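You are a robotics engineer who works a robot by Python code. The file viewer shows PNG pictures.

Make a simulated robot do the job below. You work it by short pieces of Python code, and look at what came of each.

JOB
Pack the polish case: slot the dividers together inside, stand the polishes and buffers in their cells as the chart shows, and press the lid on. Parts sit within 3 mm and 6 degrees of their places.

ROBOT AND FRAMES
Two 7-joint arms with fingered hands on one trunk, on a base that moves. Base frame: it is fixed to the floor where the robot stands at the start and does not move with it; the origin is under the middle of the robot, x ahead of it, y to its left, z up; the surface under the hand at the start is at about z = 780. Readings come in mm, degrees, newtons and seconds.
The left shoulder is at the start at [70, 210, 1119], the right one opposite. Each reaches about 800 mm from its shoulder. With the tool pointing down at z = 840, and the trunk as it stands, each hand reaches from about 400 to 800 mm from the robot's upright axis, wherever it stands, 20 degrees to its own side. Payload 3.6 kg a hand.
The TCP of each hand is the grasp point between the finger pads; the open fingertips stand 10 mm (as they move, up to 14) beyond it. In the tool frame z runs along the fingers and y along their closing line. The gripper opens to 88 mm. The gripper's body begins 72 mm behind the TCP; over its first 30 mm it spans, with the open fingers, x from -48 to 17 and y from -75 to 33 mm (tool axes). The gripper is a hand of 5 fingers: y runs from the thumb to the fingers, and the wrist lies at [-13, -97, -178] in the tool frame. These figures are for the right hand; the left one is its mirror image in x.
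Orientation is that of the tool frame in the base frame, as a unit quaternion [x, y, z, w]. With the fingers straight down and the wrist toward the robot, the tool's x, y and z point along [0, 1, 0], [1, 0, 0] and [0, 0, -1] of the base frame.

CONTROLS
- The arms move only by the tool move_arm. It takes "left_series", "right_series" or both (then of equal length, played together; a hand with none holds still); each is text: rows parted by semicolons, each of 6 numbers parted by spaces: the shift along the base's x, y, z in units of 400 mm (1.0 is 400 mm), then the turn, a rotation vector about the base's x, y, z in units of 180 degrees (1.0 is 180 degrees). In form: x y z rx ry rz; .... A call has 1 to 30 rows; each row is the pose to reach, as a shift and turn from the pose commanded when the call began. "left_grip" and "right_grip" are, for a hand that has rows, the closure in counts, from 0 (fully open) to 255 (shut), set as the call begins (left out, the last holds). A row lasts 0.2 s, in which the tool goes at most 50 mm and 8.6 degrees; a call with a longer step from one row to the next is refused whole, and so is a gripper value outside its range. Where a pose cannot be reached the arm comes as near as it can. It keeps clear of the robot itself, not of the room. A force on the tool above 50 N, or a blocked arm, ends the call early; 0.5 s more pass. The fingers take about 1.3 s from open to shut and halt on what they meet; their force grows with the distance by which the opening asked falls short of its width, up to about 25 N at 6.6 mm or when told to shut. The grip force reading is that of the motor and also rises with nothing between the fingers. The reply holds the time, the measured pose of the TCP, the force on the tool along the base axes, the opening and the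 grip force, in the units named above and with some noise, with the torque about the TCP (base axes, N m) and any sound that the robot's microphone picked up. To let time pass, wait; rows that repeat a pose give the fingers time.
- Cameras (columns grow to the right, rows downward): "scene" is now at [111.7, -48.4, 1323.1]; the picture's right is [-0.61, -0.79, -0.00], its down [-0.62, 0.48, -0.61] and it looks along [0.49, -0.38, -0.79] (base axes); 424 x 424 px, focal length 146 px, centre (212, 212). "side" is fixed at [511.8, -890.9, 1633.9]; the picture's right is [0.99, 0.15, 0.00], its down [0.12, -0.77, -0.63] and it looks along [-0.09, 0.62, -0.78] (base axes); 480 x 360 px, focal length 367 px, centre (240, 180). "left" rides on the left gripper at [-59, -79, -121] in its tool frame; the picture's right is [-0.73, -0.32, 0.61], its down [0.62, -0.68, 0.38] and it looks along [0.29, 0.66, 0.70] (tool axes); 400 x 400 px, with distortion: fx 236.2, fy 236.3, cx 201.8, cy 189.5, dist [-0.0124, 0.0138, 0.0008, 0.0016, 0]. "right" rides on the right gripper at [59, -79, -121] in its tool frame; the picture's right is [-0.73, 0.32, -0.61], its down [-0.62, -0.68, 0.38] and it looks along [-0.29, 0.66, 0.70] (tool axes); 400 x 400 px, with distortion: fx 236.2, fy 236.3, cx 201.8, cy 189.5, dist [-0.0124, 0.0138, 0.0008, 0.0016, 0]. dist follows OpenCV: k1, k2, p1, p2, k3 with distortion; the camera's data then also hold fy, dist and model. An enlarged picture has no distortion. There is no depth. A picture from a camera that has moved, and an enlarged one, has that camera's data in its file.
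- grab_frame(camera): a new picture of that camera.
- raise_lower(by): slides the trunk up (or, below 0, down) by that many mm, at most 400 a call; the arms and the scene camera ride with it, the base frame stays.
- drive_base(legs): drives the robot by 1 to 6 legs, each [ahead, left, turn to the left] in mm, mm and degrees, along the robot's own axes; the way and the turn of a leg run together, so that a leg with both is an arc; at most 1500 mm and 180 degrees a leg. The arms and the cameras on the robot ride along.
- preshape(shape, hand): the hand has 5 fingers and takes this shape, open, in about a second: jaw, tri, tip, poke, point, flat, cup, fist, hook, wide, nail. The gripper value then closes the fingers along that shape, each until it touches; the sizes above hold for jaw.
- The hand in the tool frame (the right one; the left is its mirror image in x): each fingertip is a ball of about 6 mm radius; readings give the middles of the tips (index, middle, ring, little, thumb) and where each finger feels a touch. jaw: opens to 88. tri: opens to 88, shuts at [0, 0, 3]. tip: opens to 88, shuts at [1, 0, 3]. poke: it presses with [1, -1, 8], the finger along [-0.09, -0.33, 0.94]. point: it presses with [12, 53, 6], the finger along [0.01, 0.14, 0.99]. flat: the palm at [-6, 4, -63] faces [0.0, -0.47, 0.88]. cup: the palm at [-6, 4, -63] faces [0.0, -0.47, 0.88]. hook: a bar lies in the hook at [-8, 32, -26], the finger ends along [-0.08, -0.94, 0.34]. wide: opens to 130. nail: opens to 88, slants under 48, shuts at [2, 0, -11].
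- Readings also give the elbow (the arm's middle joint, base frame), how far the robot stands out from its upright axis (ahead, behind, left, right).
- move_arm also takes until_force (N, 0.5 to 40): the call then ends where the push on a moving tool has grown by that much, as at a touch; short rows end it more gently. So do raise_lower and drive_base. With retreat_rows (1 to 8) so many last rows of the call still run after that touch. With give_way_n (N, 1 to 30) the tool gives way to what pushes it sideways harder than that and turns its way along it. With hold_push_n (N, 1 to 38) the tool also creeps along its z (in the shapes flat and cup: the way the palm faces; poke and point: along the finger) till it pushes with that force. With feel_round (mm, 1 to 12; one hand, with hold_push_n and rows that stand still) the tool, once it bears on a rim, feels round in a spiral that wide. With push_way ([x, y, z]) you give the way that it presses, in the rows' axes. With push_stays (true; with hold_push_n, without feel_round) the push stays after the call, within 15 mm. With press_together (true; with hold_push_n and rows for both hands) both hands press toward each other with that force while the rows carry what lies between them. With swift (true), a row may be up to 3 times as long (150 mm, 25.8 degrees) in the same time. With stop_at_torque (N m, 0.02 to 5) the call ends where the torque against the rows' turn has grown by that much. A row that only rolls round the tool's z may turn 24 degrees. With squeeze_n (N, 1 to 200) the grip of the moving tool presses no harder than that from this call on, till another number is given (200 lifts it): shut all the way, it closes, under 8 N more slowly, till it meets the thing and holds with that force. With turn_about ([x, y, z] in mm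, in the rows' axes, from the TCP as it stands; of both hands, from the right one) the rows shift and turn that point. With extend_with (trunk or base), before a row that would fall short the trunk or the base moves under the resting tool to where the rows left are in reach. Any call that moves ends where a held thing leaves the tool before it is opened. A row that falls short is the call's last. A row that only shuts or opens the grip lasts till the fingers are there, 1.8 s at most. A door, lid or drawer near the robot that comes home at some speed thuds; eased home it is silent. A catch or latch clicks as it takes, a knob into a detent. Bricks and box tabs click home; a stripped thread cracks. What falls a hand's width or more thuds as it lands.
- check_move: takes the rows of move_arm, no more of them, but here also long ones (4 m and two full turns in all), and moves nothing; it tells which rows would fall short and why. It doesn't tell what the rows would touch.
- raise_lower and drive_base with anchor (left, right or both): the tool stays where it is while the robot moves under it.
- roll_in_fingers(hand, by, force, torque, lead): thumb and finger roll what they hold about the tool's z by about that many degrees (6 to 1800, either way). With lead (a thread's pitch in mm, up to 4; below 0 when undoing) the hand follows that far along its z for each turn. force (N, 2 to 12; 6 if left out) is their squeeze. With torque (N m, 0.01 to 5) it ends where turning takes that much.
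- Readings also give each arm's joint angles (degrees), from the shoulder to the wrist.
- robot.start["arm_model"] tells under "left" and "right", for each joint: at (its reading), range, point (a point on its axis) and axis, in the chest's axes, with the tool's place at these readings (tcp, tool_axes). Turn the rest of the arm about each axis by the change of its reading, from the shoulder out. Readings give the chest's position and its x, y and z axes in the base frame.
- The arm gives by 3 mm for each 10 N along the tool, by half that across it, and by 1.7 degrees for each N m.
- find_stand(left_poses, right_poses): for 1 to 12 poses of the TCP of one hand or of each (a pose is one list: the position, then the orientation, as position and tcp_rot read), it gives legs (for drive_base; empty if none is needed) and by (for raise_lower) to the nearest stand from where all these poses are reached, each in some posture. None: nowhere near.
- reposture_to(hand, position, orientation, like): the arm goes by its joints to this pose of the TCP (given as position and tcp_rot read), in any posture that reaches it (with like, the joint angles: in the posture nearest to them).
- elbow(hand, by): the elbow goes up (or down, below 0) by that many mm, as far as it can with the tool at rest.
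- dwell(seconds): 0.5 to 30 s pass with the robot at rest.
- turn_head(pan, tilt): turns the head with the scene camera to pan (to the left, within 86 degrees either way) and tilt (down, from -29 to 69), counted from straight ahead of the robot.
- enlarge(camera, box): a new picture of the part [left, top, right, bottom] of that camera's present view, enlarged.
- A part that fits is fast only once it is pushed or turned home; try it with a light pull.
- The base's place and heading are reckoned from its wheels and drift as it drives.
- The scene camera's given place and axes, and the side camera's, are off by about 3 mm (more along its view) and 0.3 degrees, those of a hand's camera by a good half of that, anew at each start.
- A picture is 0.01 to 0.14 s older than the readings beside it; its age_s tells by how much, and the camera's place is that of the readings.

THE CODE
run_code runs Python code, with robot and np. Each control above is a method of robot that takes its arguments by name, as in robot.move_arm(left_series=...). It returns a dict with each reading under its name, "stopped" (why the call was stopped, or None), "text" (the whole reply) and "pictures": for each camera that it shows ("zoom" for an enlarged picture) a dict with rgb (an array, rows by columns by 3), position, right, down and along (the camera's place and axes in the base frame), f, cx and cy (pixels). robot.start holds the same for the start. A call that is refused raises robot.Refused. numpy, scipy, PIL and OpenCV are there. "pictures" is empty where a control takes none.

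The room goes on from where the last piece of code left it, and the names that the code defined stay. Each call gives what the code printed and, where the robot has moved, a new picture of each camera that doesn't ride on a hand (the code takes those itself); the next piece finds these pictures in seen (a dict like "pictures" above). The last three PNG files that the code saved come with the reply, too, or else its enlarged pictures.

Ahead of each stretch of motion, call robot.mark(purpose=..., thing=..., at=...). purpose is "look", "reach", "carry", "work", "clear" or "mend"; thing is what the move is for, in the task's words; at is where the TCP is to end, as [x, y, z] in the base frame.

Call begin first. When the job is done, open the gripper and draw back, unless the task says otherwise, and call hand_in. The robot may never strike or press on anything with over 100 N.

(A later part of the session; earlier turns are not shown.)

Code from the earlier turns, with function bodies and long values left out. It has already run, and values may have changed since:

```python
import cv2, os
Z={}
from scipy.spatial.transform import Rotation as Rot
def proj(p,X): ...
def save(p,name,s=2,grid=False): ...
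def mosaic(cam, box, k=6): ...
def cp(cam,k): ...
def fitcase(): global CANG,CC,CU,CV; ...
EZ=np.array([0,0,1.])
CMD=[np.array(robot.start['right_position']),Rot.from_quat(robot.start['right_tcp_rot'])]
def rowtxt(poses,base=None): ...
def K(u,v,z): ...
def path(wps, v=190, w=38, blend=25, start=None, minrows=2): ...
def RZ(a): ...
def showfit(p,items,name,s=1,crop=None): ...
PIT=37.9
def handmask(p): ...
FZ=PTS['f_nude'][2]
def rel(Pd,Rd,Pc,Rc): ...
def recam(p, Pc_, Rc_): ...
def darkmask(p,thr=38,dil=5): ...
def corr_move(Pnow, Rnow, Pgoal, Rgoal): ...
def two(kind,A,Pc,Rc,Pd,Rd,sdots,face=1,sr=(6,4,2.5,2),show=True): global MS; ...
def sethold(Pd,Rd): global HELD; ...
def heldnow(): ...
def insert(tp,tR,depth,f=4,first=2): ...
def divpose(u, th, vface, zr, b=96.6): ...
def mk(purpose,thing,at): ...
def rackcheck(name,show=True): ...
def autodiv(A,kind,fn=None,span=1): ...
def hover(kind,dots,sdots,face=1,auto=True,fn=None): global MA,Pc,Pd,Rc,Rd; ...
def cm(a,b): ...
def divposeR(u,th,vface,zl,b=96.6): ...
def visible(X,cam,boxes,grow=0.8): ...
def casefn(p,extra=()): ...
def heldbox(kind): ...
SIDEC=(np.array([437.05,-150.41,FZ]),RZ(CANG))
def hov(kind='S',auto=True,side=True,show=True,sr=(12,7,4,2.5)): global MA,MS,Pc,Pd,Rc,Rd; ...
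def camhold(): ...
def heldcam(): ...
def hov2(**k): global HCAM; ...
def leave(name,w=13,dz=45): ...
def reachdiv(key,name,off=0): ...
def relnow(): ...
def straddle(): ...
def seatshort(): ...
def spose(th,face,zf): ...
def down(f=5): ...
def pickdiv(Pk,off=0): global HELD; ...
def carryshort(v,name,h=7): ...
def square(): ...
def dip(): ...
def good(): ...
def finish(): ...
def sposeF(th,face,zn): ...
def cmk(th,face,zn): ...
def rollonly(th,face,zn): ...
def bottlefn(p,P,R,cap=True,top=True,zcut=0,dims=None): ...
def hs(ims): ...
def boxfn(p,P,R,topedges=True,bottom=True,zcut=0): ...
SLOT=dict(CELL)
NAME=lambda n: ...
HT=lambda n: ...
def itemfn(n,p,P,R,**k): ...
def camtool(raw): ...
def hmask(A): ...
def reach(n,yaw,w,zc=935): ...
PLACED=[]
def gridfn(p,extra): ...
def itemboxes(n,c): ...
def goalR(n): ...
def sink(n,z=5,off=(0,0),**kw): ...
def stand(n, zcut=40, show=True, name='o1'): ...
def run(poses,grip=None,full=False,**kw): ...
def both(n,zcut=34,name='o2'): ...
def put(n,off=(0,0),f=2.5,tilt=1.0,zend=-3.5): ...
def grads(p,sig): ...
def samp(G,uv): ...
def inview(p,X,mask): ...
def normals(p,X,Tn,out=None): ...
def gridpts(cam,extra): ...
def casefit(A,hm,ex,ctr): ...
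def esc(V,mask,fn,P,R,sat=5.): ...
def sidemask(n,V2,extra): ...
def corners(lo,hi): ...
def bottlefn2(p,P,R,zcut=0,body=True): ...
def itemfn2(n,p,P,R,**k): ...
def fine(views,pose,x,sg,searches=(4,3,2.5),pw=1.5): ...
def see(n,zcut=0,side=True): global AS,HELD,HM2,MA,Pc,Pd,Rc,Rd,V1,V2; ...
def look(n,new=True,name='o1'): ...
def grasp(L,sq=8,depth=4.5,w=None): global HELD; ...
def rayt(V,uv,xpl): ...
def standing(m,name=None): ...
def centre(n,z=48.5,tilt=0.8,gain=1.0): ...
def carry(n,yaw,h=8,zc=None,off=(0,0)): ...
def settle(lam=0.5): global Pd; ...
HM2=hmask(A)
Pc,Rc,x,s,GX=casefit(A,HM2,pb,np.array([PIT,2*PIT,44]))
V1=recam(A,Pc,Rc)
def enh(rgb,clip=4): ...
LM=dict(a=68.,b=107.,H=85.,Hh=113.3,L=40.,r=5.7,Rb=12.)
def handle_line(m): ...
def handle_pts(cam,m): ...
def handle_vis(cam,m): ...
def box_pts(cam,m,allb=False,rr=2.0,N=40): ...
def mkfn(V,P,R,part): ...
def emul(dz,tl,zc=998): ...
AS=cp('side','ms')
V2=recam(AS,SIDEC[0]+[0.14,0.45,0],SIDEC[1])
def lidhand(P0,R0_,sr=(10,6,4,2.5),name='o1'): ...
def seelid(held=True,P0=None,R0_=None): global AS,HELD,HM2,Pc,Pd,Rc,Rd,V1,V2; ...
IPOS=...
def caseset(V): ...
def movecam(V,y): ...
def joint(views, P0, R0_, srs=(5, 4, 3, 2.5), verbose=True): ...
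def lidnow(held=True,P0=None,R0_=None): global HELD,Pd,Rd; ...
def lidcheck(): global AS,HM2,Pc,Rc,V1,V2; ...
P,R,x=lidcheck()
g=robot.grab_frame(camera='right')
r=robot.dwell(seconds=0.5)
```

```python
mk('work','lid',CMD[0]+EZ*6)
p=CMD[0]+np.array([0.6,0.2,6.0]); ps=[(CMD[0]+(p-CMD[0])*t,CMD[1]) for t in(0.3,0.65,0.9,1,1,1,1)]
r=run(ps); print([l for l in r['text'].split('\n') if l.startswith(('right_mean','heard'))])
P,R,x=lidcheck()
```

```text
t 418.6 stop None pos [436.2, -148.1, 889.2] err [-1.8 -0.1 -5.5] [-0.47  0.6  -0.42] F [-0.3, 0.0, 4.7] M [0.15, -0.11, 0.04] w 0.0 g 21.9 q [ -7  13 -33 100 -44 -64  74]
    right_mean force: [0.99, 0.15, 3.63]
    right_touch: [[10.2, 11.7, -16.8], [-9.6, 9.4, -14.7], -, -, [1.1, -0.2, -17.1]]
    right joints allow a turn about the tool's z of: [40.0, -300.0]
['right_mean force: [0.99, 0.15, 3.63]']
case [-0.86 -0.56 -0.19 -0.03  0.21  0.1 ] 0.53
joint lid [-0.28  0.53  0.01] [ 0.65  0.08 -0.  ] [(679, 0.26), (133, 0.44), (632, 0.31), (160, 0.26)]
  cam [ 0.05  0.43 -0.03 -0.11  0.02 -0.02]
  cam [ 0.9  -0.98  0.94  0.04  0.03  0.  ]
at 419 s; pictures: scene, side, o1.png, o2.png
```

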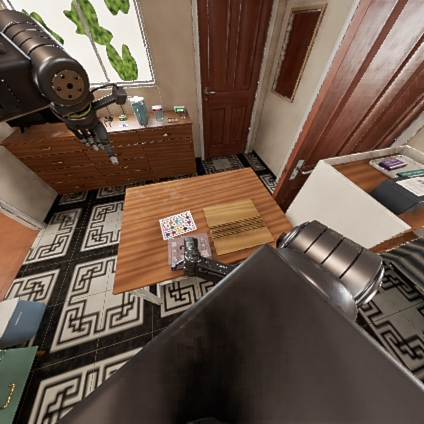

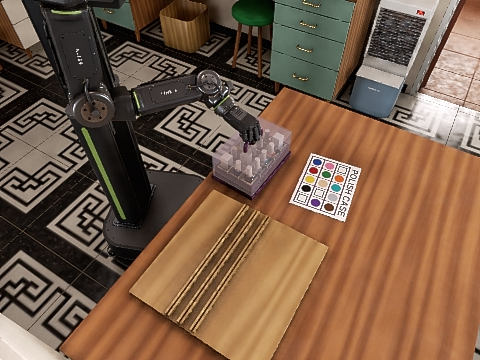

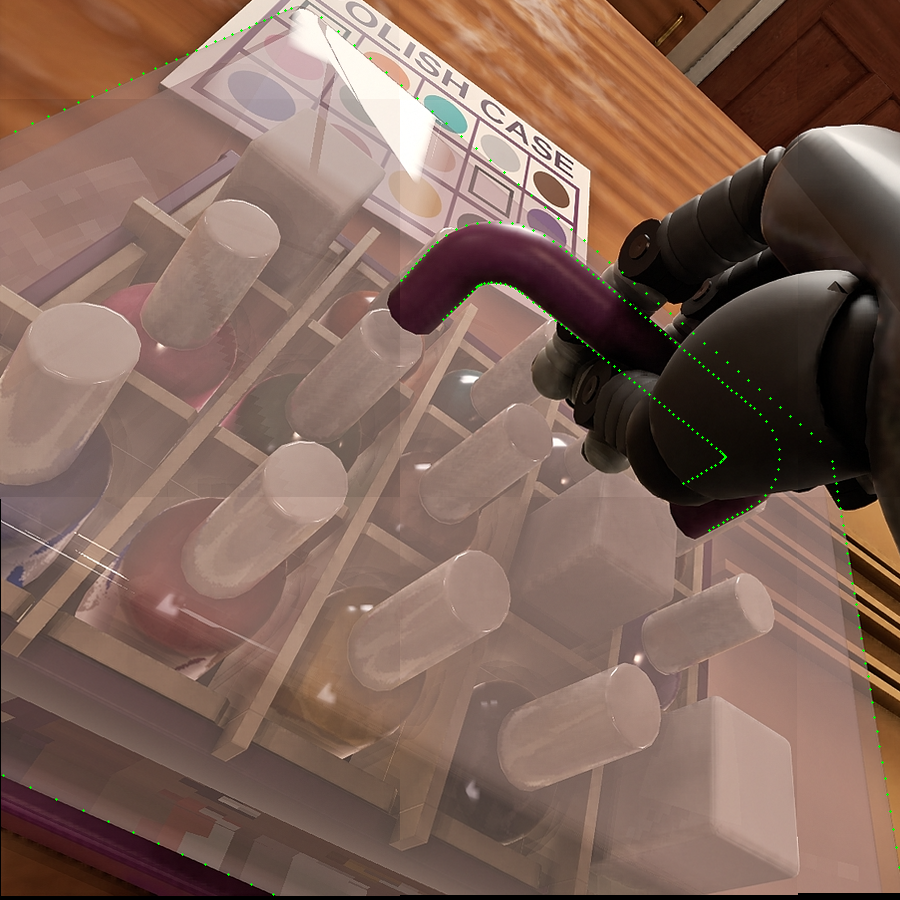

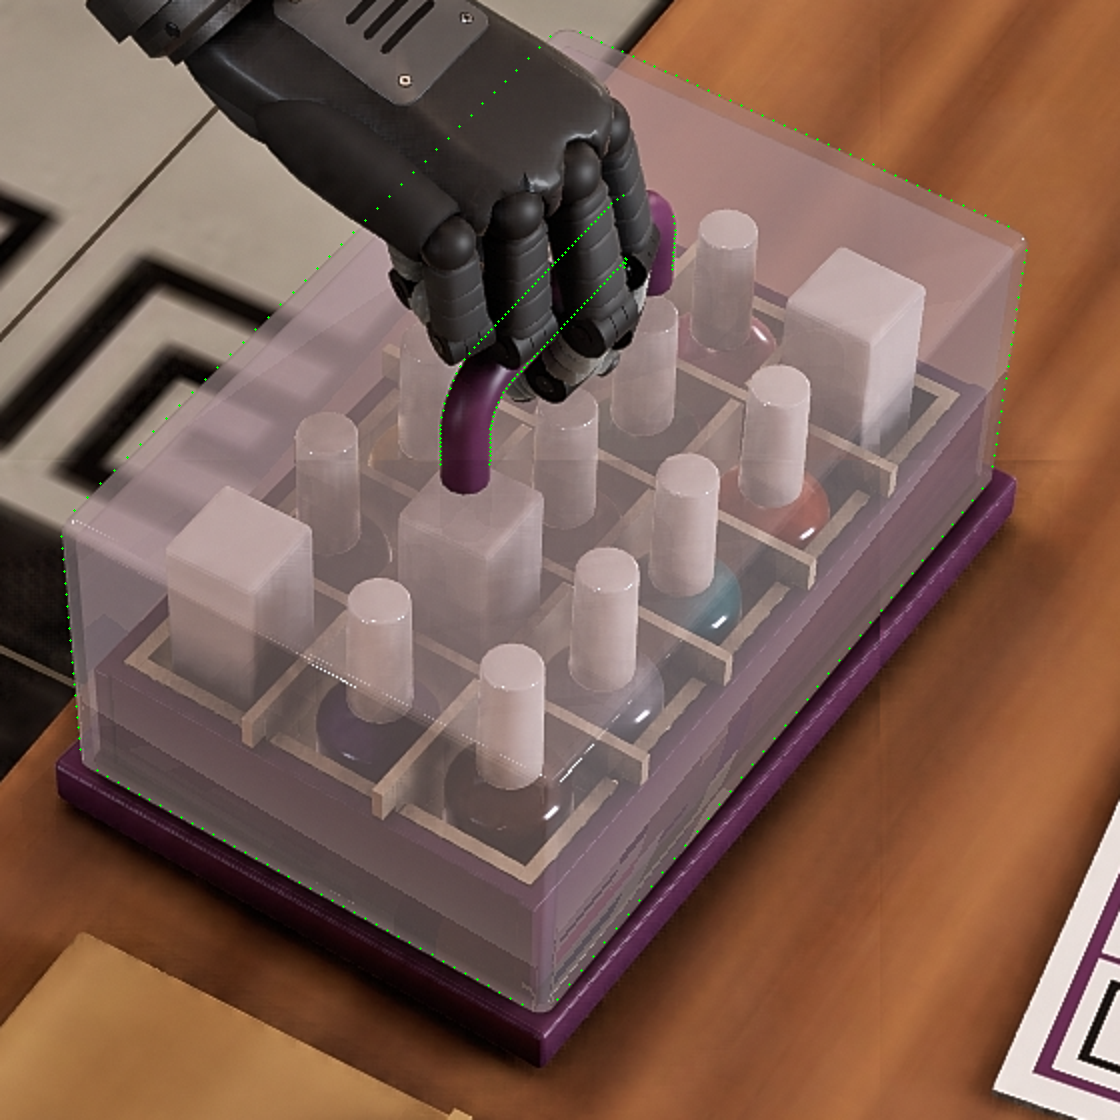

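```python
p=CMD[0]+np.array([0.3,0.0,4.5]); ps=[(CMD[0]+(p-CMD[0])*t,CMD[1]) for t in(0.35,0.7,1,1,1,1,1)]
r=run(ps); print([l for l in r['text'].split('\n') if l.startswith(('heard'))])
P,R,x=lidcheck()
```

```text
t 420.5 stop None pos [436.0, -148.3, 889.4] err [-2.3 -0.3 -9.8] [-0.45  1.02 -0.5 ] F [-1.5, 1.0, -6.9] M [0.03, -0.07, -0.02] w 0.0 g 22.4 q [ -7  13 -33 100 -43 -64  74]
    right_mean force: [1.08, 1.3, -6.98]
    right_touch: [[8.5, 12.0, -17.1], [-12.1, 11.0, -15.3], -, -, [1.9, 3.6, -8.8]]
    right joints allow a turn about the tool's z of: [40.0, -300.0]
[]
case [-0.18 -0.76  0.16 -0.07  0.21  0.09] 0.53
joint lid [-0.07  0.53  0.  ] [0.65 0.08 0.  ] [(683, 0.28), (136, 0.38), (618, 0.29), (160, 0.23)]
  cam [ 0.43  0.3   0.09 -0.09  0.09  0.02]
  cam [ 0.69 -0.74  0.61  0.04  0.03 -0.01]
at 420 s; pictures: scene, side, o1.png, o2.png
```

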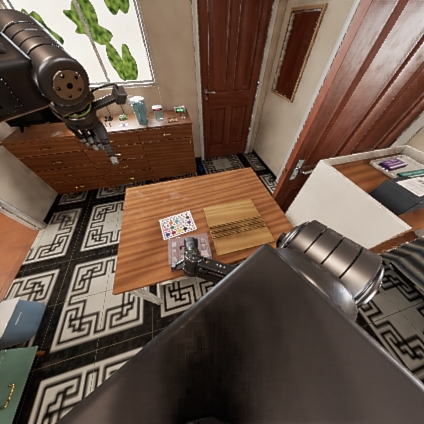

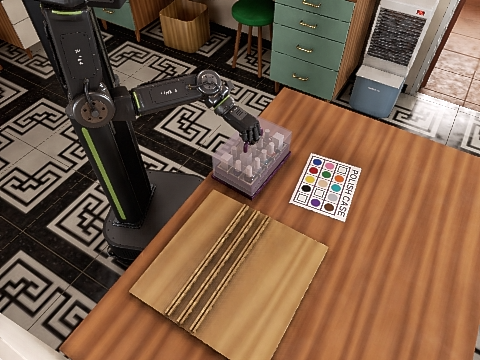

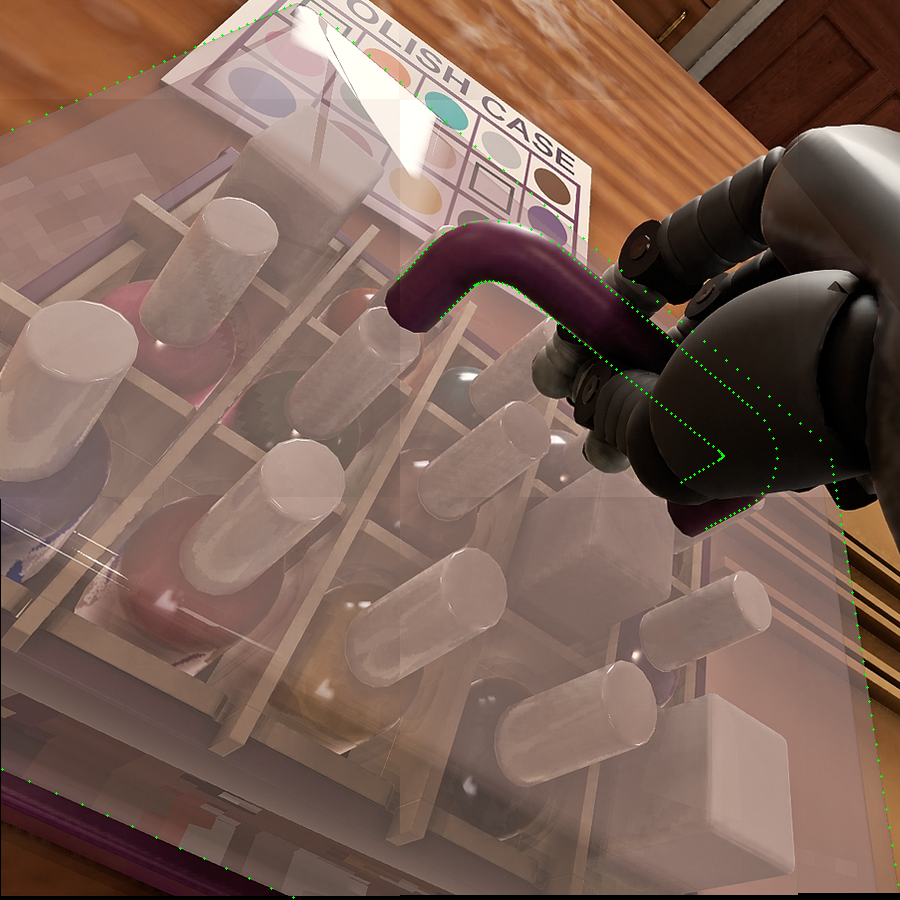

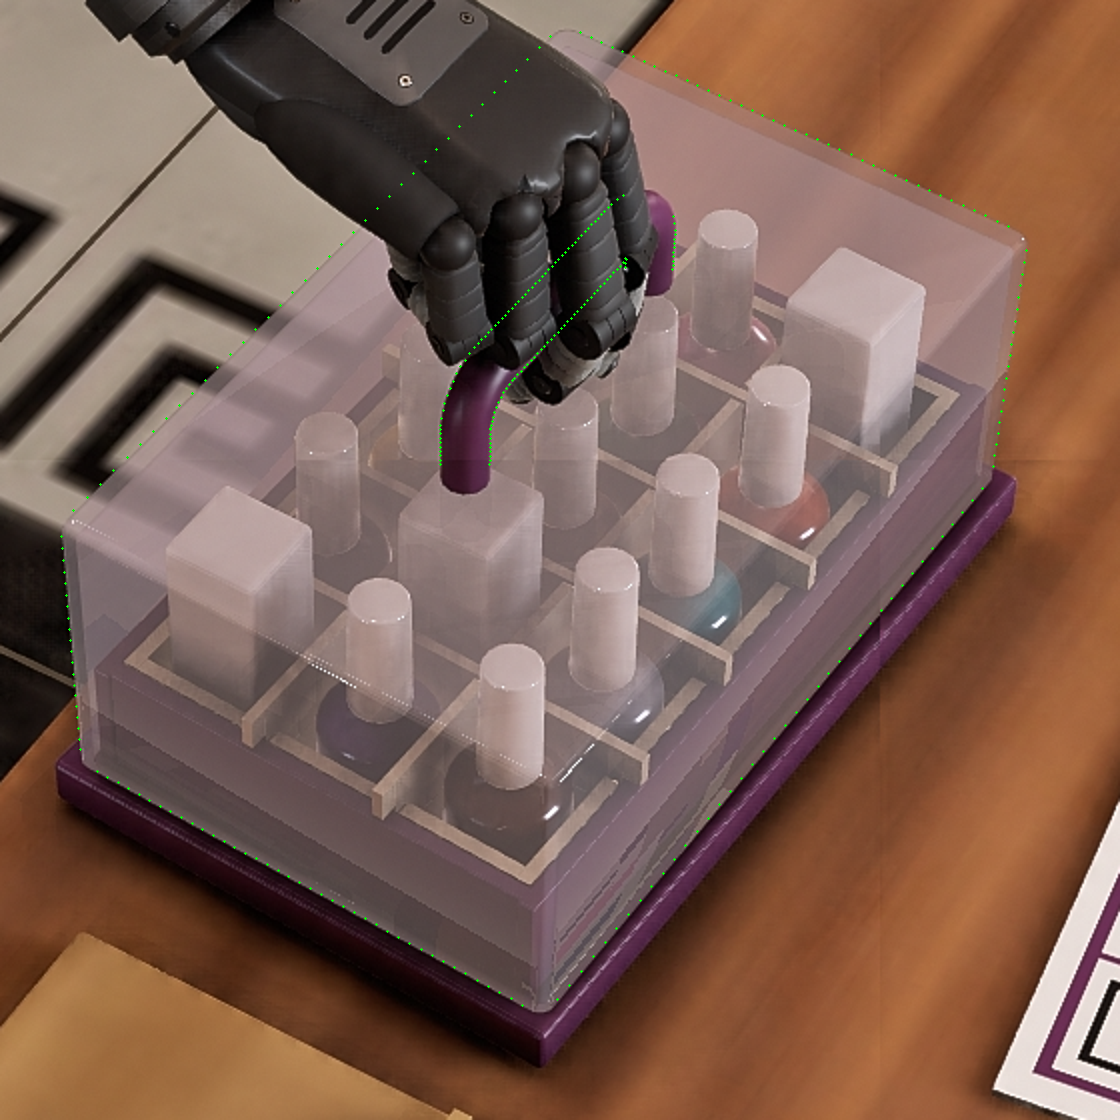

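```python
p0=CMD[0].copy(); R_=CMD[1]; end=np.array([p0[0]+5,p0[1]-25,1000.]); mk('clear','lid',end)
ps=[(p0+EZ*d,R_) for d in(0,2,5,10,17,27)]; ps+=path([(p0+EZ*55,R_),(end,R_)],v=120,w=30,blend=20,start=ps[-1])
t=robot.check_move(right_series=rowtxt(ps))['text'].split('\n')[0]; print(t)
if 'fall short' not in t:
    r=run(ps+[ps[-1]],grip=0,squeeze_n=200); print([l for l in r['text'].split('\n') if l.startswith(('heard'))])
    P,R,x=lidcheck()
    print({m:(np.array(IPOS[m][:2])+x[-30:].reshape(15,2)[k]).round(1).tolist() for k,m in enumerate(PLACED)})
    Z['cs']=mosaic('side',[205,105,370,230]); save(Z['cs']['rgb'],'o3',1)
```

```text
every row is in reach
t 426.0 stop None pos [439.4, -176.4, 992.6] err [-3.9 -3.4 -7.4] [-0.59  0.97 -0.19] F [-0.2, -0.7, -0.5] M [0.0, 0.02, 0.04] w 85.5 g 0.0 q [ -9  12 -25 121 -34 -74  54]
    right joints allow a turn about the tool's z of: [30.0, -300.0]
[]
case [-0.79 -1.61 -0.31  0.02  0.05  0.02] 0.31
joint lid [0.01 0.41 0.09] [ 0.64 -0.01  0.04] [(575, 0.23), (164, 0.38), (697, 0.26), (251, 0.15)]
  cam [-0.65 -0.73  0.17  0.16  0.06  0.04]
  cam [ 0.69 -0.65  0.46  0.05  0.02 -0.  ]
{'B1': [-0.5, -1.1], 'purple': [1.3, 0.3], 'brown': [0.2, 1.3], 'black': [-2.2, -1.0], 'B3': [0.2, 1.5], 'grey': [1.3, 1.0], 'yellow': [0.2, 1.1], 'nude': [2.1, 1.7], 'teal': [0.2, -0.4], 'red': [0.1, 0.2], 'green': [0.6, 1.5], 'orange': [2.2, -0.7], 'blue': [-0.5, 2.2], 'pink': [0.5, 0.3], 'B2': [-0.4, 1.1]}
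at 426 s; pictures: scene, side, o1.png, o2.png, o3.png
```

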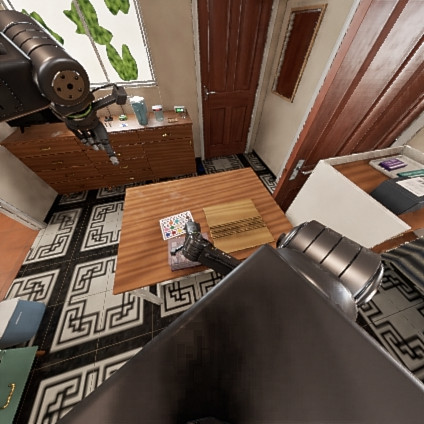

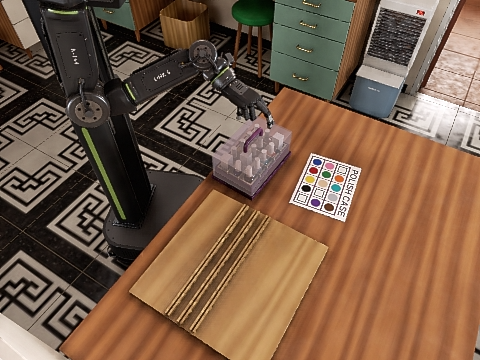

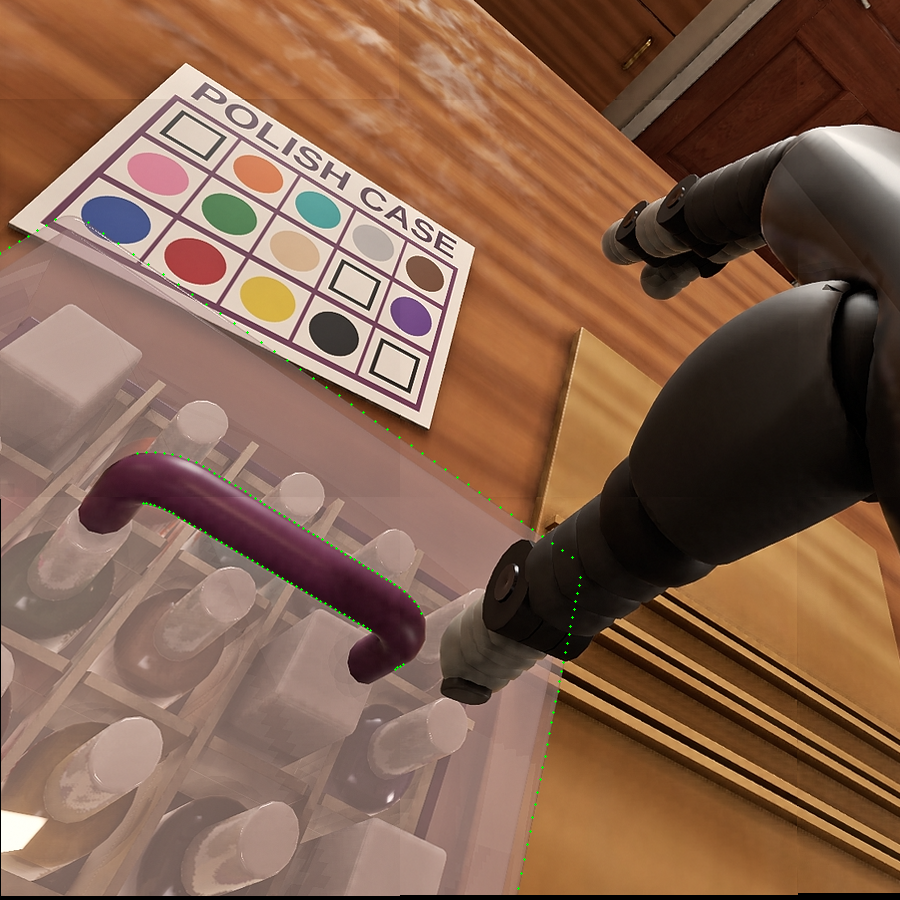

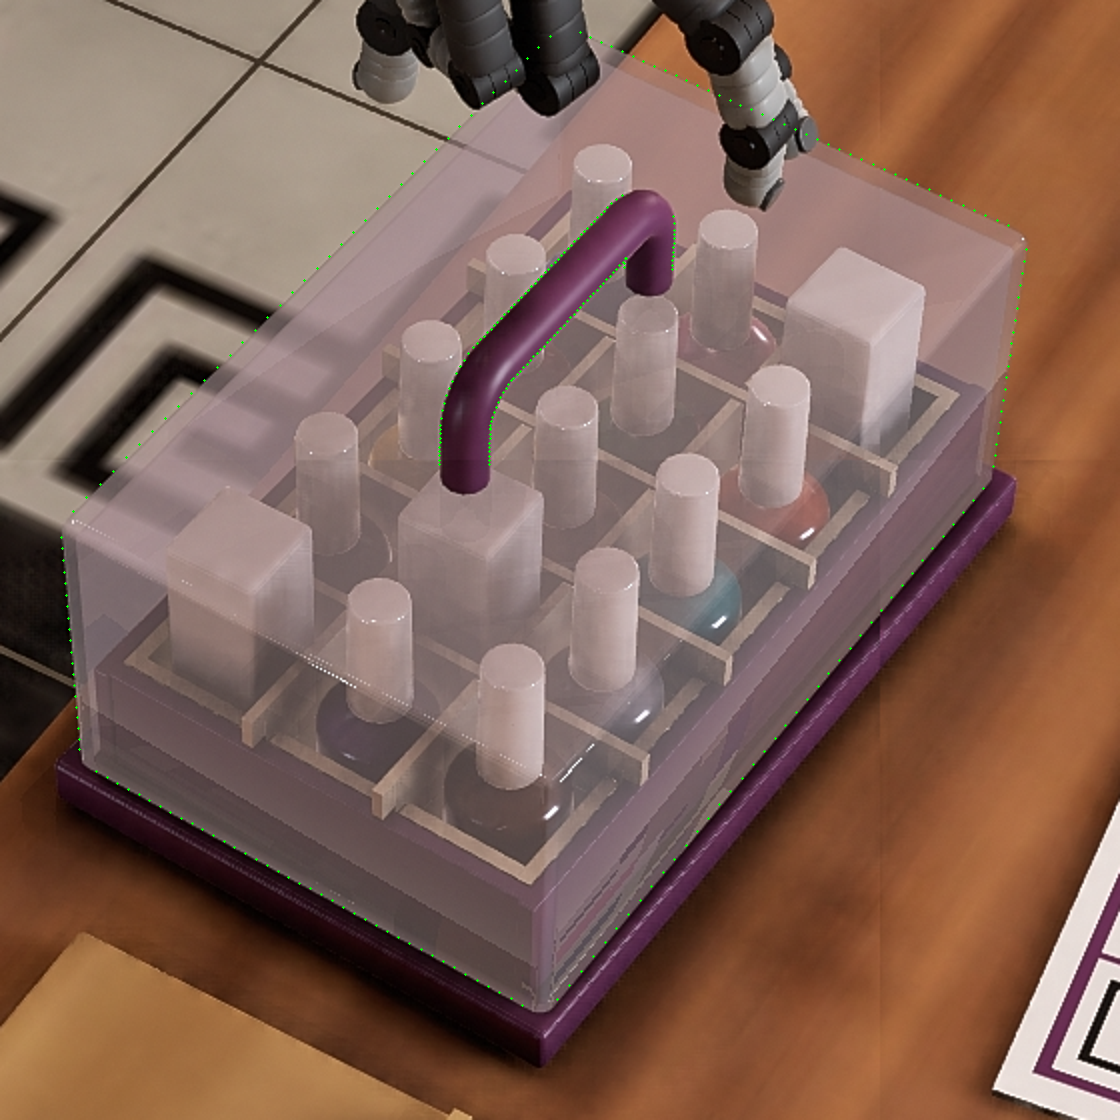

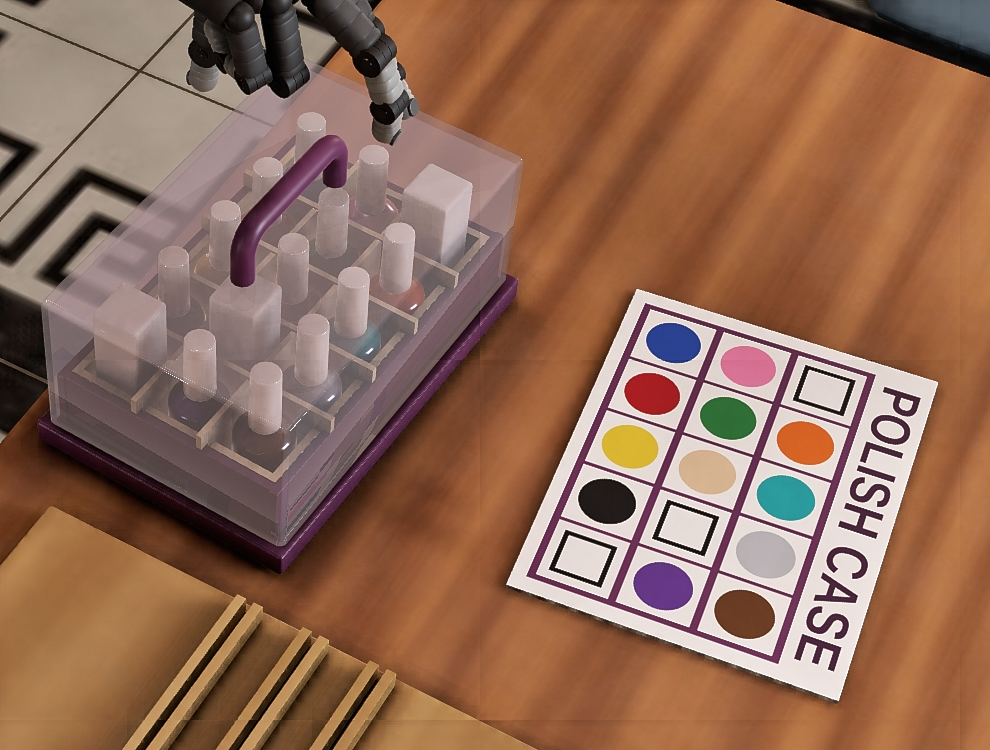

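Request:
hand_in()

```text
Handed in.
```

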